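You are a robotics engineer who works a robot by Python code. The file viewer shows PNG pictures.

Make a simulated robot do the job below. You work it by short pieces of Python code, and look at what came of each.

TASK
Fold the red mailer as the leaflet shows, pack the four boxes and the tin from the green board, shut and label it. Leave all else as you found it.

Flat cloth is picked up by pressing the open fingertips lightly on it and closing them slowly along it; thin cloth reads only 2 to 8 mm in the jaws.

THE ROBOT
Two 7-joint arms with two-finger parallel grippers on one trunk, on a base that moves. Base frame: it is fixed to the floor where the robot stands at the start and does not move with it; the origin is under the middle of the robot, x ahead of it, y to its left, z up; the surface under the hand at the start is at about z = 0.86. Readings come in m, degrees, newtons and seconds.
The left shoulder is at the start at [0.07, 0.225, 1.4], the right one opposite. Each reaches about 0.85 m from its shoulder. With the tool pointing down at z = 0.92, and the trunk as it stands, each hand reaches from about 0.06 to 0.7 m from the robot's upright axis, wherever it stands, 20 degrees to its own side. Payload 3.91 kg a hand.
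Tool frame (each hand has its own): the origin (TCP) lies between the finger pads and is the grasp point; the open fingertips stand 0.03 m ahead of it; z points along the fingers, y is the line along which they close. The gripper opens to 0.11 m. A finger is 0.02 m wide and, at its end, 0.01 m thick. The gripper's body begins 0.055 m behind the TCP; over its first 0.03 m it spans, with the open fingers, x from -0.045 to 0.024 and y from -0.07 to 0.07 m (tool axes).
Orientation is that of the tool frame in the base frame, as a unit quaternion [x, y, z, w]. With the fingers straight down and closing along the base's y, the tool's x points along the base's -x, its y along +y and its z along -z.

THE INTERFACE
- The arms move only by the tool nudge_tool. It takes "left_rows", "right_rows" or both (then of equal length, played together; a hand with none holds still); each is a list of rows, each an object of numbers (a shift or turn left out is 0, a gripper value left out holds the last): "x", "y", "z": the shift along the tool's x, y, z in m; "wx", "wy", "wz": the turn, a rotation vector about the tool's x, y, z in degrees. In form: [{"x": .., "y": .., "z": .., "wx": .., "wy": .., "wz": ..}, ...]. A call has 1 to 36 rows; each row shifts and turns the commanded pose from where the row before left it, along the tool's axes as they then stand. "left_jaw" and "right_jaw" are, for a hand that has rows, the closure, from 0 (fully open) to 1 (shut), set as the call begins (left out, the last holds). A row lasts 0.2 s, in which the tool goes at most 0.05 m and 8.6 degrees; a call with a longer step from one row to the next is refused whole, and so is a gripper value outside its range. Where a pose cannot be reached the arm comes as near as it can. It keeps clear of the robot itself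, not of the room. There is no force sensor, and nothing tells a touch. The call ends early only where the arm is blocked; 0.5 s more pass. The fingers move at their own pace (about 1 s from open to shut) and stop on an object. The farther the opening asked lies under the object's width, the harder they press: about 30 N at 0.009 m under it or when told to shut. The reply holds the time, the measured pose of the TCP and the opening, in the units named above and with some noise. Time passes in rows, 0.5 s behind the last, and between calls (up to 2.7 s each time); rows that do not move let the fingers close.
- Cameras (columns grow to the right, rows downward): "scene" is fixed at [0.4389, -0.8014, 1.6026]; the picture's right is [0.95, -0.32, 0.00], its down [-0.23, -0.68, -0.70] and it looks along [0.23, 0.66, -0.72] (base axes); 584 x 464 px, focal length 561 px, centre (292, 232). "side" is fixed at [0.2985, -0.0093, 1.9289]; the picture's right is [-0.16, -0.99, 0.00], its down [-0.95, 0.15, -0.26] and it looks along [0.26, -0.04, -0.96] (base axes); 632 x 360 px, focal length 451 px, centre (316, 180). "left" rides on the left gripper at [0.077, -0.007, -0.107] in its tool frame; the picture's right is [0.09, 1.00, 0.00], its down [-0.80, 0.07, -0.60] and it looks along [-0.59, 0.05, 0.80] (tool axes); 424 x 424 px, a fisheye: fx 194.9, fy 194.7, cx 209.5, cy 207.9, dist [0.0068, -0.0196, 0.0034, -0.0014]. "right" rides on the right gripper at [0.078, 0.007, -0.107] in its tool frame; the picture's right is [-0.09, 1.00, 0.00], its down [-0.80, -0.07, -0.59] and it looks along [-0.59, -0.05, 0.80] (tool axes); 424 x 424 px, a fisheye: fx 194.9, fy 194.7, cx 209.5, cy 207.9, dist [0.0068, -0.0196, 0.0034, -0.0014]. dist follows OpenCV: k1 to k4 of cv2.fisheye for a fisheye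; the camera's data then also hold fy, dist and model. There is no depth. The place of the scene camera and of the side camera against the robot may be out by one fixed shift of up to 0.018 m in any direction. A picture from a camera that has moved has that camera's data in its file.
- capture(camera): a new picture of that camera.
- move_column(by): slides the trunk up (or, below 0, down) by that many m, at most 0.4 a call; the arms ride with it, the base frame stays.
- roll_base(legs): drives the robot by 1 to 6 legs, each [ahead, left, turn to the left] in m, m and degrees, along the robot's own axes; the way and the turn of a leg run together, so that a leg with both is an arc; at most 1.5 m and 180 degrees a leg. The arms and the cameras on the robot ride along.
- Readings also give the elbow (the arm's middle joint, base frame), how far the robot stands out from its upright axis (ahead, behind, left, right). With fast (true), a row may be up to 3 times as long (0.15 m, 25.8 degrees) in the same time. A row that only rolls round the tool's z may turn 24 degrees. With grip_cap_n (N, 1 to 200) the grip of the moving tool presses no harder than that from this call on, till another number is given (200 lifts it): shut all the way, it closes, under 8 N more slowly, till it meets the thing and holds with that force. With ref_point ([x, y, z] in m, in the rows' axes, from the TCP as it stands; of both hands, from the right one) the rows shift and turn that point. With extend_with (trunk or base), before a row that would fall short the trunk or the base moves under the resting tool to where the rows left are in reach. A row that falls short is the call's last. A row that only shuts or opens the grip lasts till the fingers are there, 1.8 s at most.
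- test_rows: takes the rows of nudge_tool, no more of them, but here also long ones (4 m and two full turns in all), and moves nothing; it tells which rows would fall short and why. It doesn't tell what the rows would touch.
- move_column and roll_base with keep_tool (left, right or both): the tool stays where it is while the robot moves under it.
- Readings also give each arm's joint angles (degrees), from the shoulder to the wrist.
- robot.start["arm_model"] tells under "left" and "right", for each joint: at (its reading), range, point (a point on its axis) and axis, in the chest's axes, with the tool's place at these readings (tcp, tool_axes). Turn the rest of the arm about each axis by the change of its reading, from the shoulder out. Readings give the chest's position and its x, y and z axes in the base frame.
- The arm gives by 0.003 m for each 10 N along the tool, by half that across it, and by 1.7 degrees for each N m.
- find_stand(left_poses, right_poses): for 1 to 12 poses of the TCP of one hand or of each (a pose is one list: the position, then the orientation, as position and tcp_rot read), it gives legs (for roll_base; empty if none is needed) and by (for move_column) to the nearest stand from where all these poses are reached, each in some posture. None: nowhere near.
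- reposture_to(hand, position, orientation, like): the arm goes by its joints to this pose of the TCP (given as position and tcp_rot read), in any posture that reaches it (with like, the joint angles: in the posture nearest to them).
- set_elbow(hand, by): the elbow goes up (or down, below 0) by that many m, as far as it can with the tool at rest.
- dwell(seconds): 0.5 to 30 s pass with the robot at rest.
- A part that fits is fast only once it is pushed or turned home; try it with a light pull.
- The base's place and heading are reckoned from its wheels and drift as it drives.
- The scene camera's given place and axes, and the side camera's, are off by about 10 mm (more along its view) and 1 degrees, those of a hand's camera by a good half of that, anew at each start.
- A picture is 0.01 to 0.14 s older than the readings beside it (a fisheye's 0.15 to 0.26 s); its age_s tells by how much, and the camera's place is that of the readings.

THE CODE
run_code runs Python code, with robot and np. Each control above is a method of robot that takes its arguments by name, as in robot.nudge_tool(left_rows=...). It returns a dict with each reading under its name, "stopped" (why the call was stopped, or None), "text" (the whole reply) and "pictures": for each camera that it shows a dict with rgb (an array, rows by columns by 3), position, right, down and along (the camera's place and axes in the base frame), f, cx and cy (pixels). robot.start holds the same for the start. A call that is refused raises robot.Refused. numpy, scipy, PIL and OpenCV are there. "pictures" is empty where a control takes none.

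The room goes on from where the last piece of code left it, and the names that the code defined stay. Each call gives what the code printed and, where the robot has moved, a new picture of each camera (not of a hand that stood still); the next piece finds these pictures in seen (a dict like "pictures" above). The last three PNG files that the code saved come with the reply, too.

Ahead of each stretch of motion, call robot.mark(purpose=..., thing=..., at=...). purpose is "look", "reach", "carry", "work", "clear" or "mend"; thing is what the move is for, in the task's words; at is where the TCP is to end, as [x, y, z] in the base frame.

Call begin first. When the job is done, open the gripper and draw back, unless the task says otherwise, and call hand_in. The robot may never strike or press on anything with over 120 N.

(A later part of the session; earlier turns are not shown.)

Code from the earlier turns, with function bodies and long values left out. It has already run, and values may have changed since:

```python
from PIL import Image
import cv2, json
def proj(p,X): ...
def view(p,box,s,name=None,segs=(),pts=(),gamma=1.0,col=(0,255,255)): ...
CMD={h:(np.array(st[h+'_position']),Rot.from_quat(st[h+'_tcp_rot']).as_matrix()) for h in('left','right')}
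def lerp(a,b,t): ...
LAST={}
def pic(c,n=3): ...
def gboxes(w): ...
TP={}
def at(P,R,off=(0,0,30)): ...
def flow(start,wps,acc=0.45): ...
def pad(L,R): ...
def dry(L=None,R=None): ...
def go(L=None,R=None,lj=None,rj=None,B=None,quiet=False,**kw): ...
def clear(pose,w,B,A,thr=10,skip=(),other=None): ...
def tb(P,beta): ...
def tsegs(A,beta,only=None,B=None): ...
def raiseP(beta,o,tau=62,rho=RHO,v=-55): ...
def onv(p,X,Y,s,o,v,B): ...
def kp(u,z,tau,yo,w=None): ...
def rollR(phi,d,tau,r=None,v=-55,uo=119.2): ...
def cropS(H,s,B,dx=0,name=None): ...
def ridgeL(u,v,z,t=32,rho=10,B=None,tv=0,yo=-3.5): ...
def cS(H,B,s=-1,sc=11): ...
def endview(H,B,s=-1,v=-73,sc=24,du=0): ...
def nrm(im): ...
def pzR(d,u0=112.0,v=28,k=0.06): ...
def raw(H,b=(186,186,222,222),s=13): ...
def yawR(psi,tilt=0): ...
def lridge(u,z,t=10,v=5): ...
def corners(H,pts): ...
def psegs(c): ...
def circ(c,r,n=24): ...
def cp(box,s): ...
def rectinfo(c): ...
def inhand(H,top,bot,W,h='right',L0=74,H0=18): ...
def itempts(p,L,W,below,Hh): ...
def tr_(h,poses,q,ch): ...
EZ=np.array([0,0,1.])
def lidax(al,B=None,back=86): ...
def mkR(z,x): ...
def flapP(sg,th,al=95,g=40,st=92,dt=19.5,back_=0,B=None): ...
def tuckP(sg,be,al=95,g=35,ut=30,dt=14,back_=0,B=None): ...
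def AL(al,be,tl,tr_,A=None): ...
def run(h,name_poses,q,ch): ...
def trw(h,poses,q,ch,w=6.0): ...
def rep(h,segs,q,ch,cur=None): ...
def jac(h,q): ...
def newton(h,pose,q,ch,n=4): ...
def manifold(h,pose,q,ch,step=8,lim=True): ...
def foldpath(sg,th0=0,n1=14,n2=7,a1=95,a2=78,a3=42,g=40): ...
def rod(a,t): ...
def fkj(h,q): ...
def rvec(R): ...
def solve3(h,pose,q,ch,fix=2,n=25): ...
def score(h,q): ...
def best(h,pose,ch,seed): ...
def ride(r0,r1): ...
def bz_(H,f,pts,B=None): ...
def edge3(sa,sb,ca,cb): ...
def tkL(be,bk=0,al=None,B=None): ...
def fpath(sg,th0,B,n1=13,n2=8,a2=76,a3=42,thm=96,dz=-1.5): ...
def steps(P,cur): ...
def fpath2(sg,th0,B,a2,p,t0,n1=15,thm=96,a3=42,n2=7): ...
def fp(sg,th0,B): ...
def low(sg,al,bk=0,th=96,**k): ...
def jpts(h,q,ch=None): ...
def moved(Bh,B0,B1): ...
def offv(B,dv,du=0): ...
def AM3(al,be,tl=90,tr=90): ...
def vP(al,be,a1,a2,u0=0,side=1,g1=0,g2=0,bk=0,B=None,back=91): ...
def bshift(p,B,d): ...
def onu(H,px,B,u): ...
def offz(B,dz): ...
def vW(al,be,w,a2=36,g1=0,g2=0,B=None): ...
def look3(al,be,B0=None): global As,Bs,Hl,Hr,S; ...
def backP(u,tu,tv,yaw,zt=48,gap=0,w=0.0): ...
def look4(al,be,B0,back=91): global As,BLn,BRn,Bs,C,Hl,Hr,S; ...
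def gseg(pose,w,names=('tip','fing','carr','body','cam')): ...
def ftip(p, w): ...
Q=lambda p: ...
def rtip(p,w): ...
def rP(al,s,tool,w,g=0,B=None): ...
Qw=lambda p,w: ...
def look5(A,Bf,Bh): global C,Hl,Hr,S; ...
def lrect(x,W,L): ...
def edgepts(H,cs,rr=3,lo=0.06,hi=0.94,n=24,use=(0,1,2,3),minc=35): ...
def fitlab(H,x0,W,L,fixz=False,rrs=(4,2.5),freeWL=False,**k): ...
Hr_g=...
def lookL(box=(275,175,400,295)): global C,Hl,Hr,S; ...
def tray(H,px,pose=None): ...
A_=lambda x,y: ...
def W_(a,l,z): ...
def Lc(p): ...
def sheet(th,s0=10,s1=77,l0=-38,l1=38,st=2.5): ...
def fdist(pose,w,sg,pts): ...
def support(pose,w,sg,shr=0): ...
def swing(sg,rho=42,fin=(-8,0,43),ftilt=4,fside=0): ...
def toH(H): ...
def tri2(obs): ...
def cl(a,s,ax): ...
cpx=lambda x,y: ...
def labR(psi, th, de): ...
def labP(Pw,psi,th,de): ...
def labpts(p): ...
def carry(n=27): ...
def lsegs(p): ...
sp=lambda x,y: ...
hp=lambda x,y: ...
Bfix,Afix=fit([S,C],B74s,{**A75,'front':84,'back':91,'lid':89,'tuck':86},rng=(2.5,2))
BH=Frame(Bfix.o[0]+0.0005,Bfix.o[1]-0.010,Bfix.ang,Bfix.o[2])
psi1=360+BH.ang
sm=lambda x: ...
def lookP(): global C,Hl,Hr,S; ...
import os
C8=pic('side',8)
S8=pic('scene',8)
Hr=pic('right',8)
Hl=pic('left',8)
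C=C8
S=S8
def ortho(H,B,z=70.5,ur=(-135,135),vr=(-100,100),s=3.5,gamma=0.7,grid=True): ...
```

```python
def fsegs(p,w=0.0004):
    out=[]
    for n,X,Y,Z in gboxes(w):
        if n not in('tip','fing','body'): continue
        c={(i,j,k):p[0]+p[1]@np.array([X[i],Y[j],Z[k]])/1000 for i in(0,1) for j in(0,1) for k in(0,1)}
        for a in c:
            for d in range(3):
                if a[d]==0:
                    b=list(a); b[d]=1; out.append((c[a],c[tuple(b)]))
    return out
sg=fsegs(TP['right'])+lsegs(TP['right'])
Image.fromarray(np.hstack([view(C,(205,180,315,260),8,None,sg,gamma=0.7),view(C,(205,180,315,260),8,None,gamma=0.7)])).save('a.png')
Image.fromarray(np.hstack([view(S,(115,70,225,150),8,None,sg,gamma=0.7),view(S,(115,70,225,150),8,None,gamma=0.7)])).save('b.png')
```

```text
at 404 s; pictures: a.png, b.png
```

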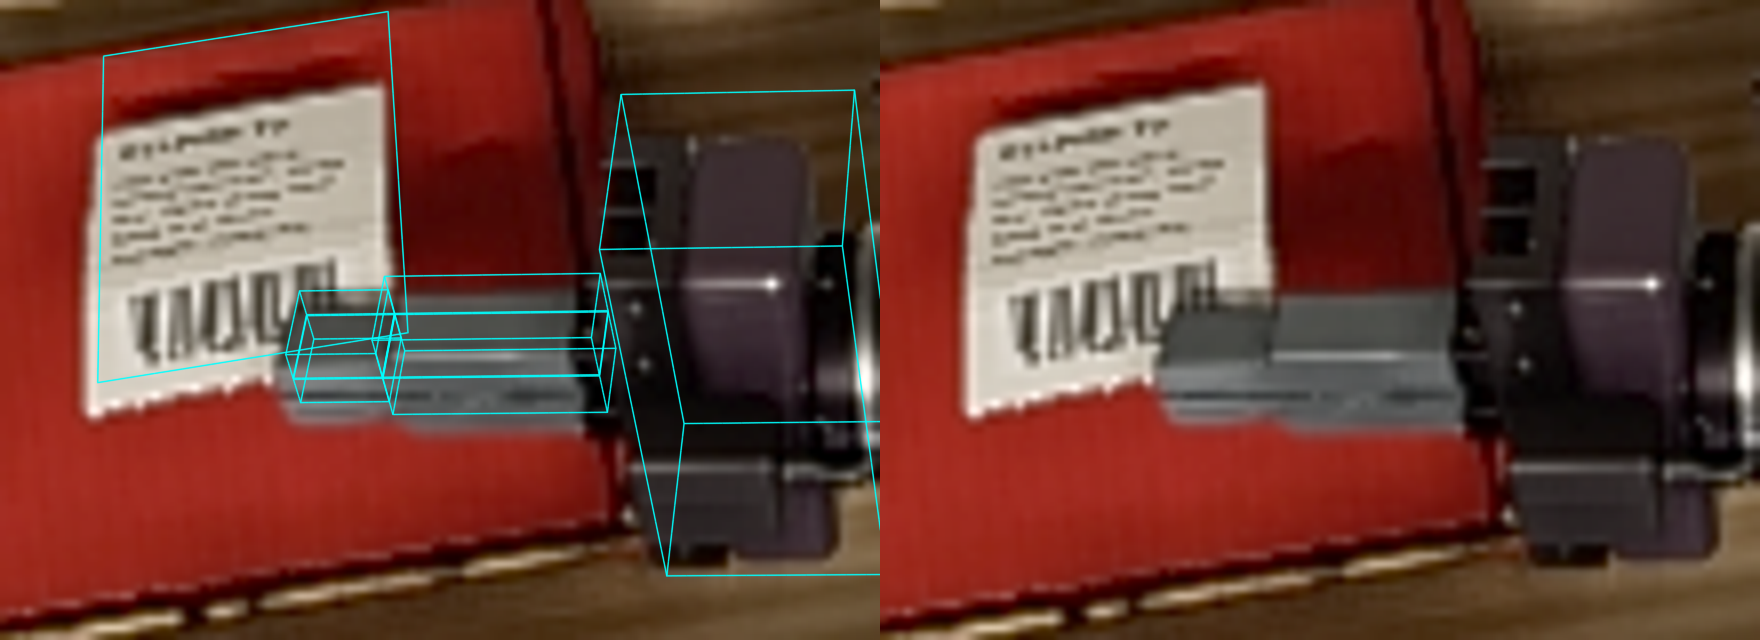

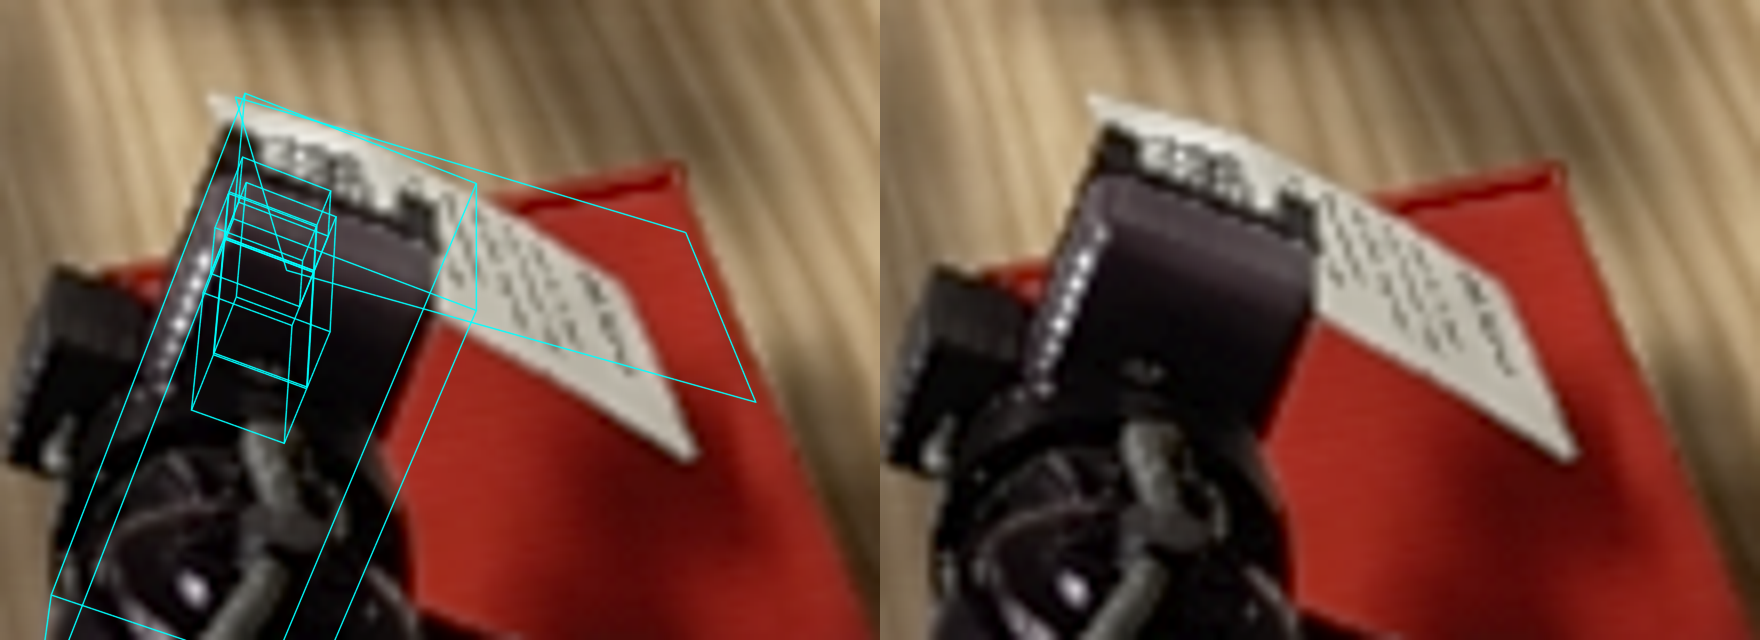

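```python
def un(px,box,s): return ((px[0]+0.5)/s-0.5+box[0],(px[1]+0.5)/s-0.5+box[1])
BF2=offv(BH,-3.7,-11.0)   # box in the fixed cameras' frame
BH2=offv(BH,-0.5,-10.0)   # box in the right hand's frame
bc=(205,180,315,260); bs_=(115,70,225,150)
for n,a,b in(('freeL',(95,132),(622,277)),('freeR',(386,83),(699,465)),('gripL',(86,421),(206,92))):
    X,e=tri2([(C,un(a,bc,8)),(S,un(b,bs_,8))]); print(n,np.round(BF2.inv(X),1),e)
for s in lsegs(TP['right']): print(np.round(BH2.inv(s[0]),1))
# free-left corner in the left camera and free end in the right camera
Image.fromarray(np.hstack([view(Hl,(10,90,120,160),8,None,gamma=0.7)[::-1,::-1],view(Hr,(170,20,280,90),8,None,gamma=0.7)])).save('a.png')
```

```text
freeL [-13.9  44.5 104.3] [0.4, 0.4]
freeR [ 64.3  46.5 100.6] [0.2, 0.2]
gripL [-11.  -44.3 174.2] [1.5, 1.5]
[ 67.9 -39.8 174.6]
[ -8.1 -40.  174.3]
[ -8.2  57.7 117.7]
[ 67.8  58.  118. ]
at 404 s; pictures: a.png
```

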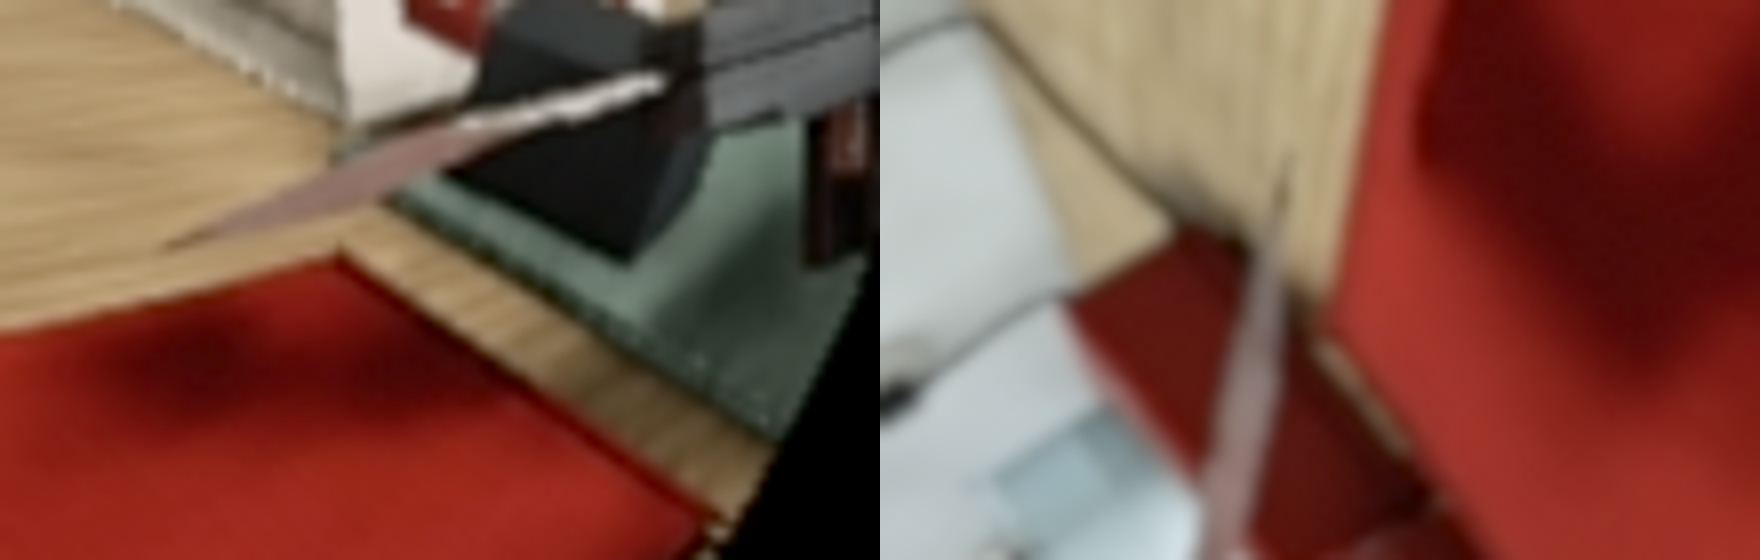

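```python
Image.fromarray(np.hstack([view(Hr,(150,20,270,220),5,None,gamma=0.7),view(Hr_g,(120,20,300,220),5,None,gamma=0.7)])).save('a.png')
Image.fromarray(np.hstack([view(S8,(132,74,212,134),12,None,gamma=0.9),view(C8,(205,180,270,240),12,None,gamma=0.9)])).save('b.png')
print(LAST['r']['text'])
```

```text
clock: 404.3
left_position: [0.4938, 0.3714, 1.092]
left_tcp_rot: [0.124, 0.917, -0.08, 0.371]
left_gripper_width: 0.1099
left_joint angles: [6.6, 104.7, -40.9, 126.4, -8.6, -11.2, 95.8]
left_elbow: [0.1178, 0.5543, 1.4504]
right_position: [0.4663, 0.0802, 1.0379]
right_tcp_rot: [0.698, -0.249, -0.115, -0.661]
right_gripper_width: 0.0005
right_joint angles: [67.9, 36.9, -125.4, 95.0, 32.2, 22.1, 3.8]
right_elbow: [0.3265, -0.3555, 1.2843]
right joints allow a turn about the tool's z of: [230.0, -180.0]
trunk travel left (down, up): [-0.881, 0.059]
robot x, y, heading: [0.0359, 0.0394, -0.7]
stands out: [0.499, 0.265, 0.592, 0.471]
chest position: [0.039, 0.0383, 1.3864]
chest axes: [[0.9999, -0.0112, -0.0035], [0.0112, 0.9999, -0.0012], [0.0035, 0.0012, 1.0]]
at 404 s; pictures: a.png, b.png
```

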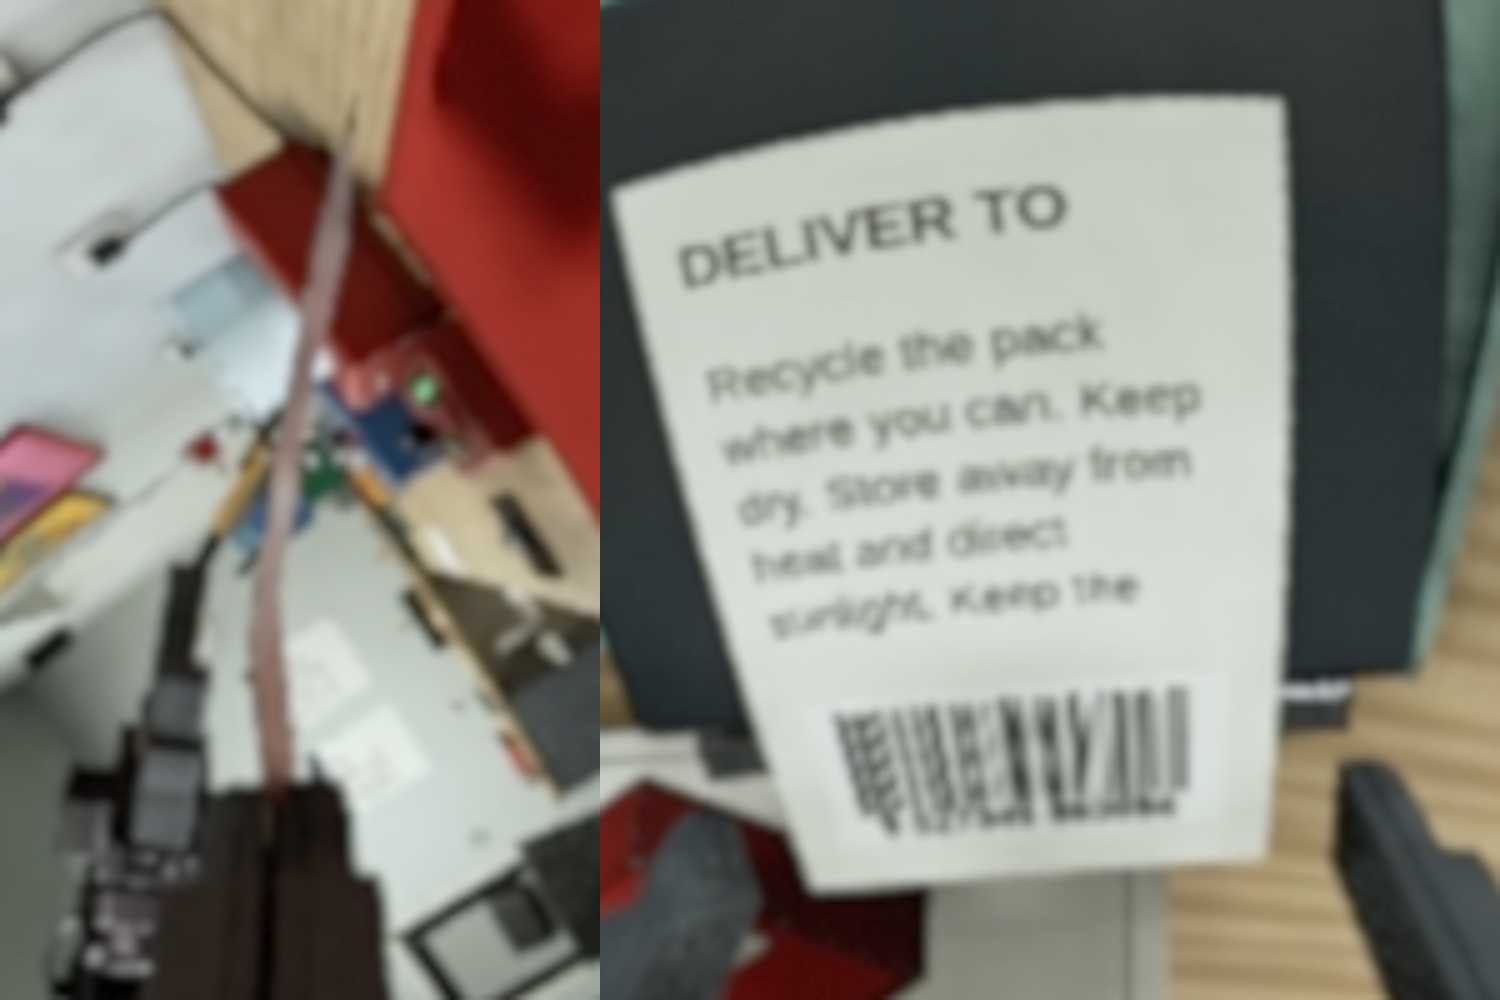

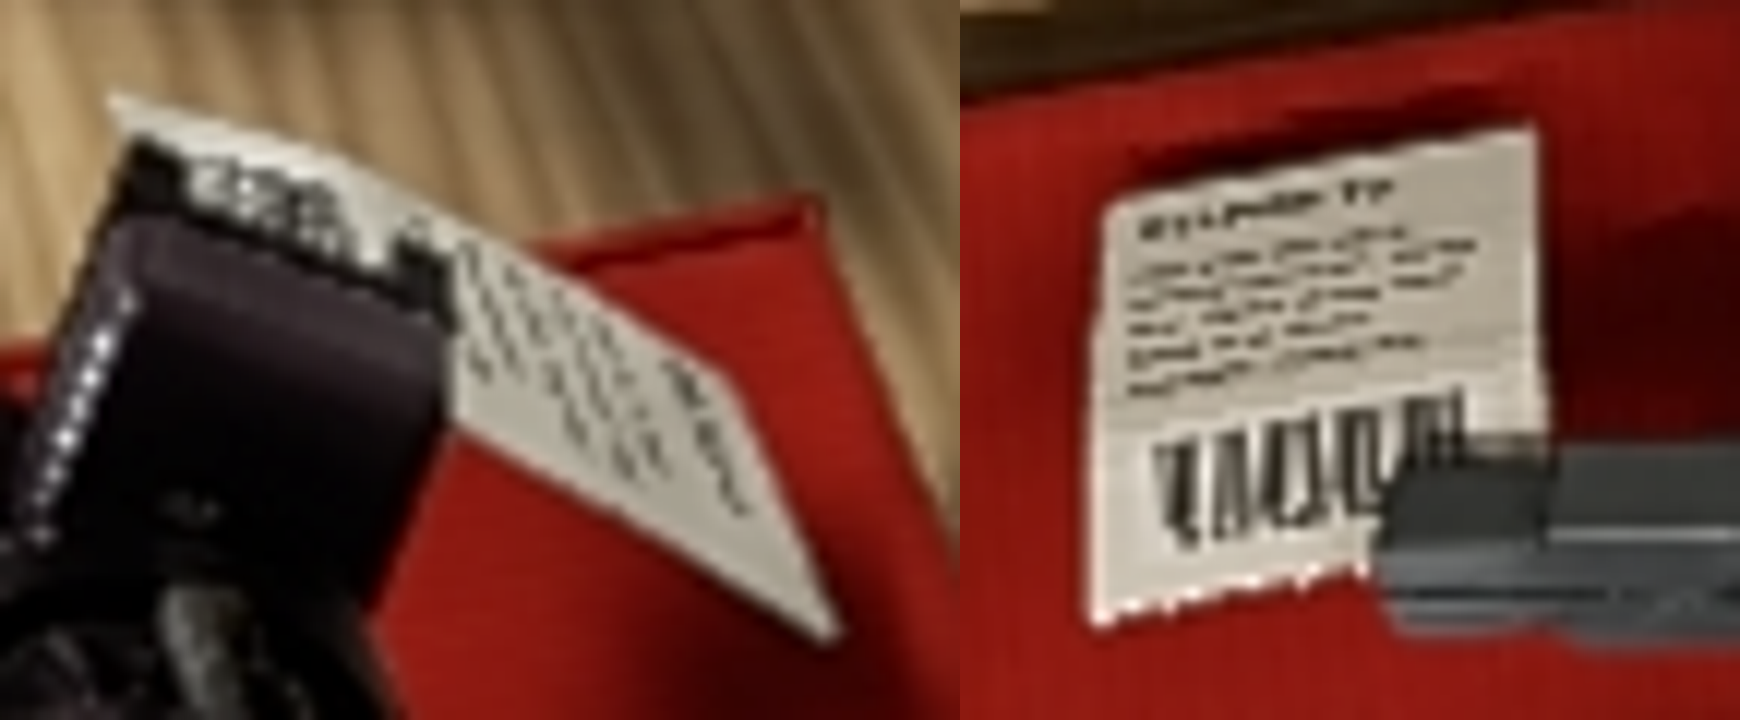

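```python
from scipy.optimize import fsolve
Ls=113/3; kk=8.1
def shape(th,h=None):
    # slopes of the three strips; h: height of the gripped end over the lid (tip may rest on it)
    def eq(x,P):
        t2,t3=np.radians(x[:2])
        return [x[0]-th-kk*(1.5*np.cos(t2)+0.5*np.cos(t3)-P*(np.cos(t2)+np.cos(t3))), x[1]-x[0]-kk*(0.5-P)*np.cos(t3)]
    x=fsolve(lambda x:eq(x,0),[th+10,th+13]); P=0
    drop=lambda x:Ls*np.sin(np.radians([th,x[0],x[1]])).sum()
    if h is not None and drop(x)>h:
        y=fsolve(lambda y:eq(y,y[2])+[drop(y)-h],[th,th/2,1]); x=y[:2]; P=y[2]
    return np.round(x,1),round(drop(x),1),round(Ls*np.cos(np.radians([th,x[0],x[1]])).sum(),1),round(P,2)
print(shape(30))
psi2=psi1-1.5; DE=2.0
def LP(v,h,th): return labP(BH2.p(62,v+3,70.5+h),psi2,th,DE)
for th,h in((30,79),(34,76),(34,74),(40,68),(46,60),(52,53),(54,50),(56,48)):
    s=shape(th,h); vg=56.5-s[2]; p=LP(vg,h,th)
    t2=np.degrees(np.arcsin(min(1,h/Ls-np.sin(np.radians(th))))); 
    print(th,h,s,'vg',round(vg,1),'flat: t2',round(t2,1),'vg',round(56.5-Ls*(1+np.cos(np.radians(t2))+np.cos(np.radians(th))),1),clear(p,0.0004,BH2,Afix,thr=15),clear(p,0.012,BH2,Afix,thr=15))
```

```text
(array([41.9, 44.8]), np.float64(70.5), np.float64(87.4), 0)
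30 79 (array([41.9, 44.8]), np.float64(70.5), np.float64(87.4), 0) vg -30.9 flat: t2 90.0 vg -13.8 {} {}
34 76 (array([45.3, 48. ]), np.float64(75.8), np.float64(83.0), 0) vg -26.5 flat: t2 90.0 vg -12.4 {} {}
34 74 (array([43.7, 45.6]), np.float64(74.0), np.float64(84.8), np.float64(0.17)) vg -28.3 flat: t2 90.0 vg -12.4 {} {}
40 68 (array([37.8, 33.4]), np.float64(68.0), np.float64(90.1), np.float64(1.15)) vg -33.6 flat: t2 90.0 vg -10.0 {} {}
46 60 (array([31.6, 20.5]), np.float64(60.0), np.float64(93.5), np.float64(1.97)) vg -37.0 flat: t2 60.9 vg -25.7 {} {}
52 53 (array([26.8,  9.7]), np.float64(53.0), np.float64(93.9), np.float64(2.63)) vg -37.4 flat: t2 38.2 vg -33.9 {'body/oR': 13.3, 'body/rR': 14.2} {'body/oR': 13.3, 'body/rR': 14.2}
54 50 (array([24.8,  5.7]), np.float64(50.0), np.float64(93.8), np.float64(2.87)) vg -37.3 flat: t2 31.2 vg -35.5 {'body/oR': 12.2, 'body/rR': 13.6} {'body/oR': 12.2, 'body/rR': 13.6}
56 48 (array([23.5,  2.7]), np.float64(48.0), np.float64(93.2), np.float64(3.07)) vg -36.7 flat: t2 26.4 vg -36.0 {'body/oR': 12.0, 'body/rR': 13.6} {'body/oR': 12.0, 'body/rR': 13.6}
at 404 s; pictures: none, as the robot has not moved
```

```python
pA=LP(-32,77.5,30)
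P=flow(CMD['right'],[(pA,0.05,0)]); print(len(P),dry(R=P))
robot.mark(purpose='carry',thing='label',at=[float(x) for x in LP(-37,48,53)[0]])
r=go(R=P,B=BH2)
C=pic('side',6); S=pic('scene',6); Hl=pic('left',4); Hr=pic('right',4)
BLh=offv(BH,-0.5,-8.5)
Image.fromarray(np.vstack([np.hstack([ortho(Hr,BH2),ortho(Hl,BLh)]),np.hstack([ortho(C,BF2),ortho(S,BF2)])])).save('a.png')
Image.fromarray(np.hstack([view(C,(205,180,315,260),8,None,gamma=0.7),view(S,(125,85,235,165),8,None,gamma=0.7)])).save('b.png')
```

```text
4 every row is in reach
left pos [0.4934 0.3708 1.0923] ('box', [-218.5, -19.7, 231.3]) err [-2.6 -2.8 -0.5] rot [-0.  -0.1  0. ] w 0.1099 q [6.6, 104.7, -40.9, 126.4, -8.6, -11.2, 95.8]
right pos [0.4786 0.0888 1.0112] ('box', [63.6, -32.5, 150.2]) err [-1.3  0.6 -0.2] rot [0.  0.2 0.2] w 0.0005 q [64.6, 33.4, -124.1, 88.7, 32.3, 22.8, 4.1]
t 405.5 chest [0.0389, 0.0383, 1.3864] base [0.0359, 0.0394, -0.7]
at 406 s; pictures: scene, right, side, a.png, b.png
```

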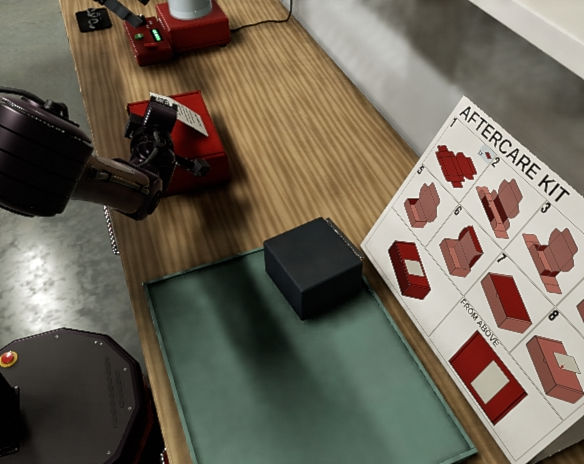

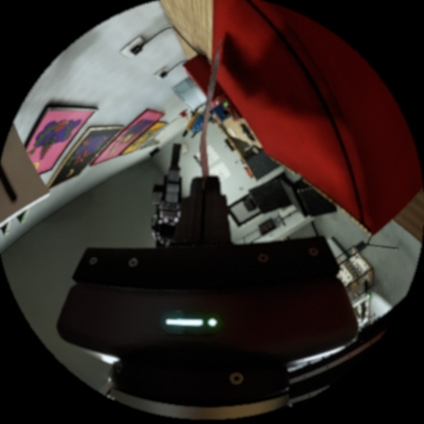

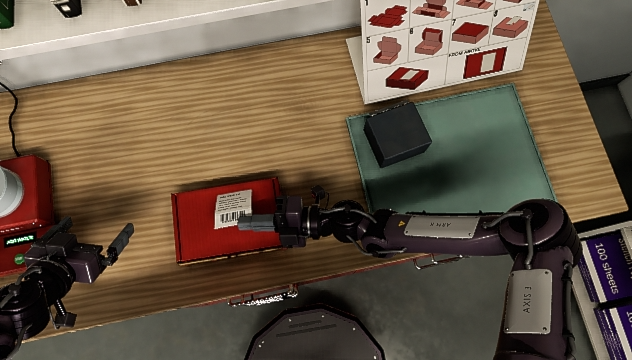

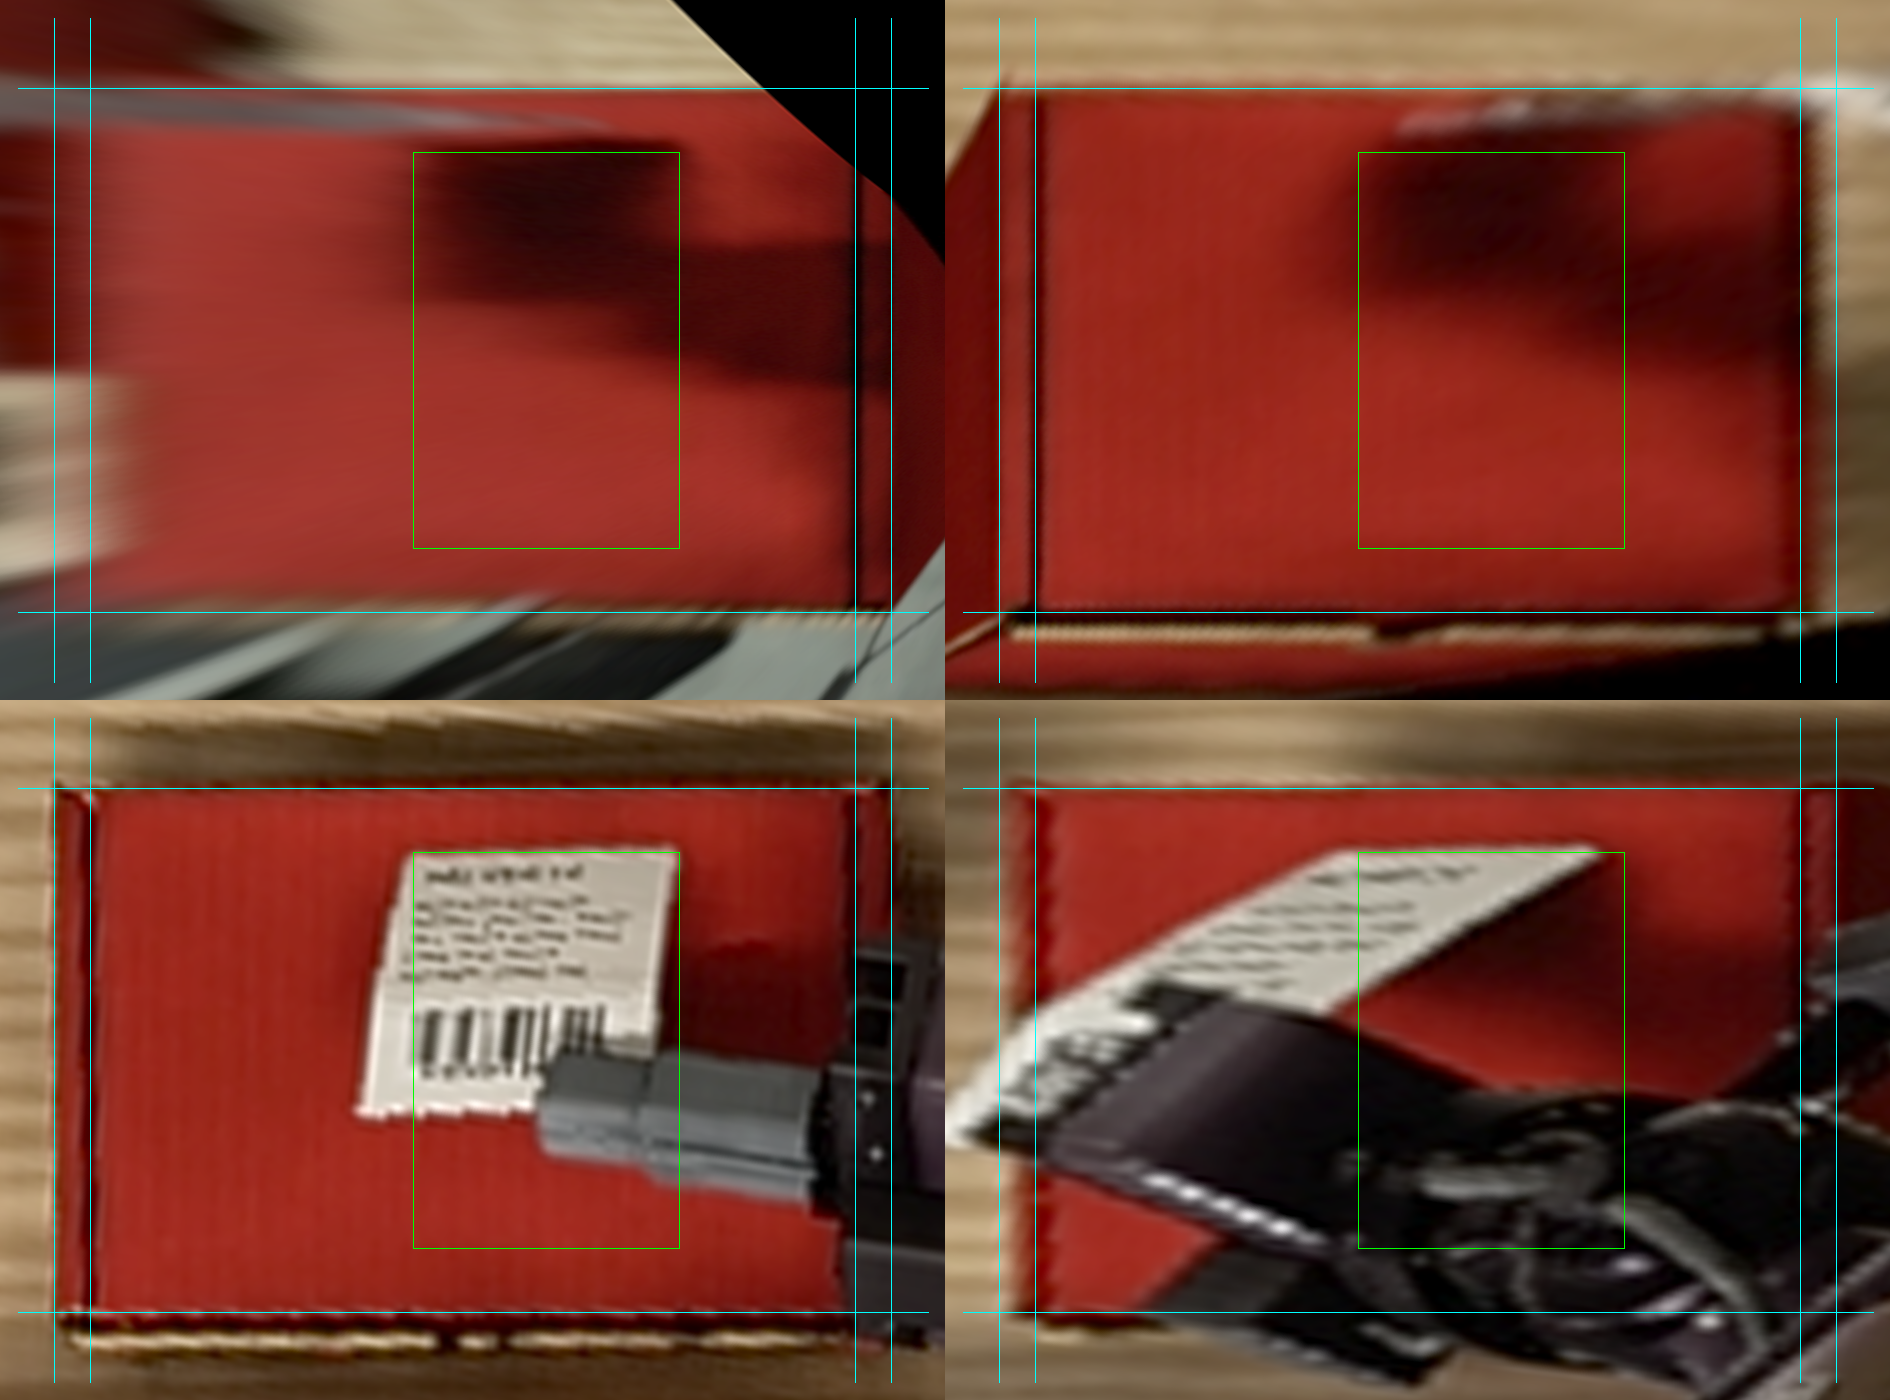

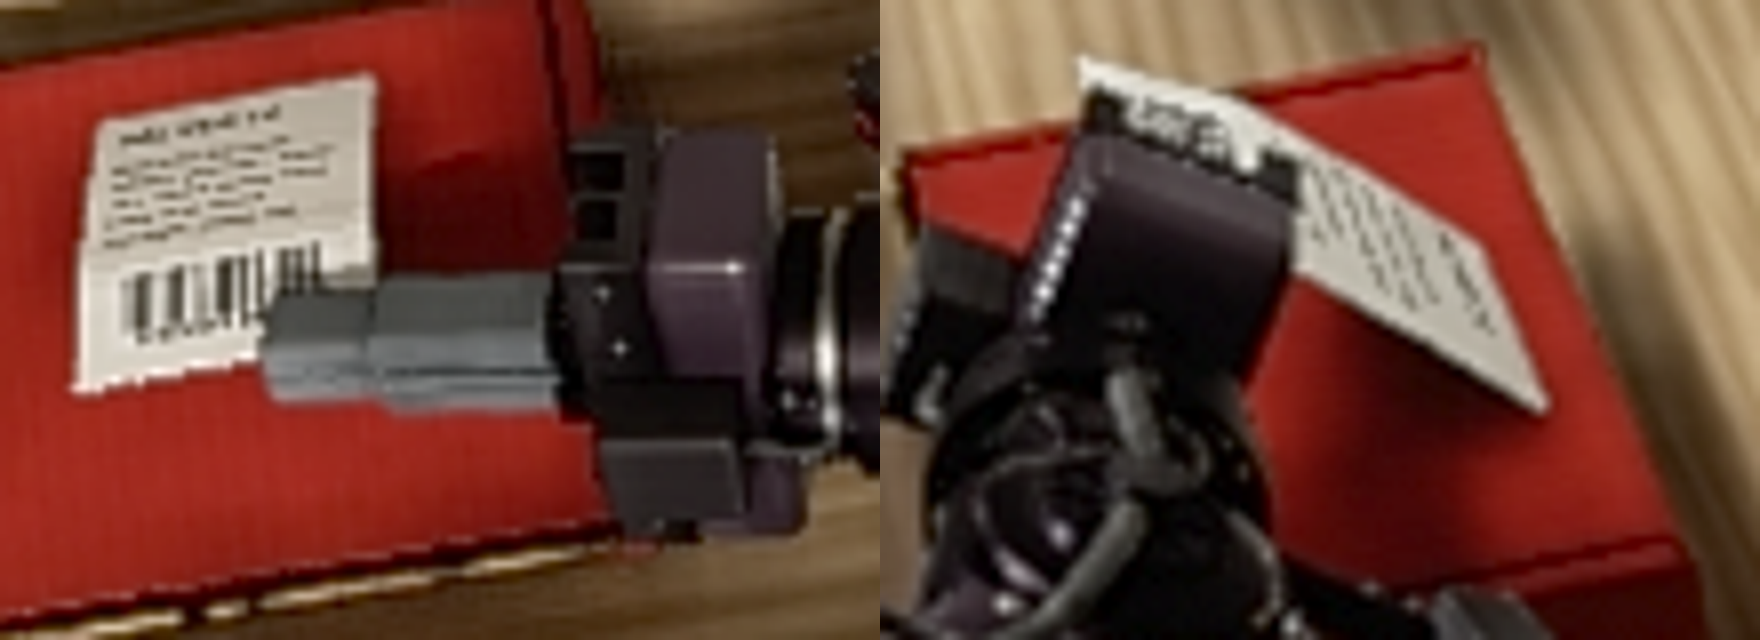

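```python
wp=[]
for th,h in((31,71),(38,66),(45,58),(52,50)):
    s=shape(th,h); vg=56.5-s[2]-1.0; print(th,h,s,vg,clear(LP(vg,h,th),0.0004,BH2,Afix,thr=15)); wp.append((LP(vg,h,th),0.045,0.004))
PR=flow(CMD['right'],wp)
RD=np.stack([-BLh.v,-BLh.u,-EZ],1); print(np.round(RD,3),np.linalg.det(RD))
def LT(u,v,h): return at(BLh.p(u,v,70.5+h),RD)
mid=LT(-25,39,62); mid=(mid[0],lerp(CMD['left'],mid,0.9)[1])
PL=flow(CMD['left'],[(mid,0.2,0.04),(LT(21,38,16),0.09,0)])
print(len(PR),len(PL),dry(L=PL,R=PR))
L_,R_=pad(PL,PR)
for a,b in zip(L_,R_):
    print(np.round(BLh.inv(a[0]+a[1]@np.array([0,0,0.03])),0),clear(a,0.03,BLh,Afix,thr=15,other=(b,0.0004)))
print(clear(LT(21,38,-4),0.028,BLh,Afix,thr=15,other=(PR[-1],0.0004)))
```

```text
31 71 (array([42. , 44.5]), np.float64(71.0), np.float64(87.1), np.float64(0.08)) -31.599999999999994 {}
38 66 (array([36.7, 32.6]), np.float64(66.0), np.float64(91.6), np.float64(1.09)) -36.099999999999994 {}
45 58 (array([30.4, 19.1]), np.float64(58.0), np.float64(94.7), np.float64(1.98)) -39.2 {'body/oR': 13.7, 'body/rR': 13.6}
52 50 (array([24.9,  6.8]), np.float64(50.0), np.float64(94.8), np.float64(2.74)) -39.3 {'body/front': 14.8, 'body/oR': 11.1, 'body/rR': 12.8}
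[[-1.     0.007 -0.   ]
 [ 0.007  1.    -0.   ]
 [-0.    -0.    -1.   ]] 1.0
14 11 every row is in reach
[-199.    6.  205.] {}
[-175.   11.  195.] {}
[-147.   17.  182.] {}
[-118.   23.  170.] {}
[-89.  29. 158.] {}
[-60.  34. 146.] {}
[-33.  39. 133.] {}
[-13.  40. 120.] {}
[  1.  39. 107.] {}
[12. 39. 95.] {}
[21. 38. 87.] {}
[21. 38. 87.] {}
[21. 38. 87.] {}
[21. 38. 87.] {}
{'tip/lid': -2.5}
at 406 s; pictures: scene, side
```

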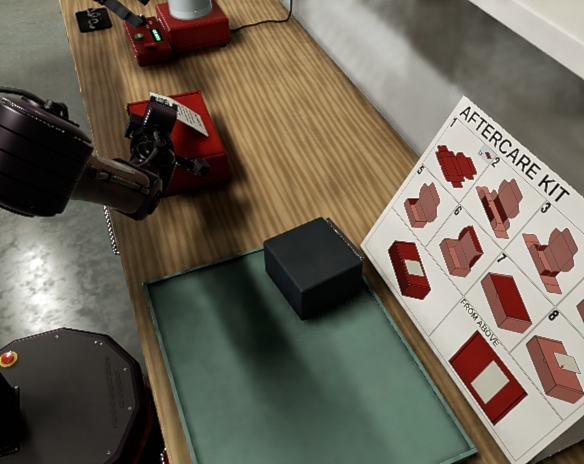

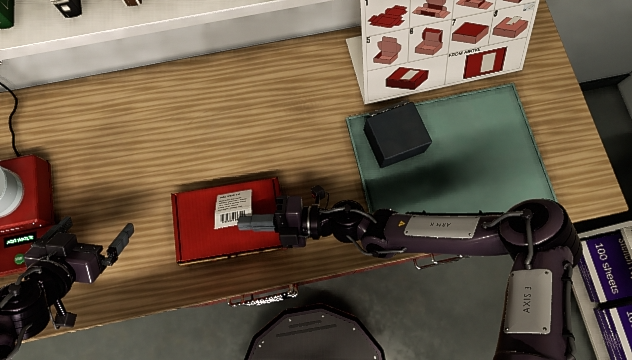

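```python
PL=flow(CMD['left'],[(mid,0.14,0.04),(LT(21,38,16),0.07,0)]); print(len(PL),len(PR),dry(L=PL,R=PR))
robot.mark(purpose='carry',thing='label',at=[float(x) for x in PR[-1][0]])
r=go(L=PL,R=PR,lj=1-28/110,B=BLh)
def lookQ():
    global C,S,Hl,Hr
    C=pic('side',5); S=pic('scene',5); Hl=pic('left',4); Hr=pic('right',4)
    Image.fromarray(np.vstack([np.hstack([ortho(Hr,BH2),ortho(Hl,BLh)]),np.hstack([ortho(C,BF2),ortho(S,BF2)])])).save('a.png')
    Image.fromarray(np.hstack([view(Hr,(100,0,330,220),4,None,gamma=0.7),view(Hl,(90,40,320,260),4,None,gamma=0.7)])).save('b.png')
    Image.fromarray(np.hstack([view(C,(185,170,295,270),8,None,gamma=0.7),view(S,(125,75,235,175),8,None,gamma=0.7)])).save('c.png')
lookQ()
```

```text
14 14 every row is in reach
left pos [0.5483 0.1301 0.9772] ('box', [20.3, 36.9, 116.2]) err [-0.7 -1.1 -0.3] rot [ 0.3  0.1 -0.2] w 0.0285 q [75.1, 23.1, -94.7, 76.8, -76.2, -11.5, 143.0]
right pos [0.4729 0.0893 0.9856] ('box', [61.7, -38.2, 124.6]) err [-1.7  1.   0.4] rot [ 0.4  0.2 -0. ] w 0.0005 q [61.3, 32.8, -120.2, 85.5, 25.3, 26.4, 22.1]
t 409.5 chest [0.042, 0.038, 1.3864] base [0.0359, 0.0394, -0.7]
at 410 s; pictures: scene, right, left, side, a.png, b.png, c.png
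```

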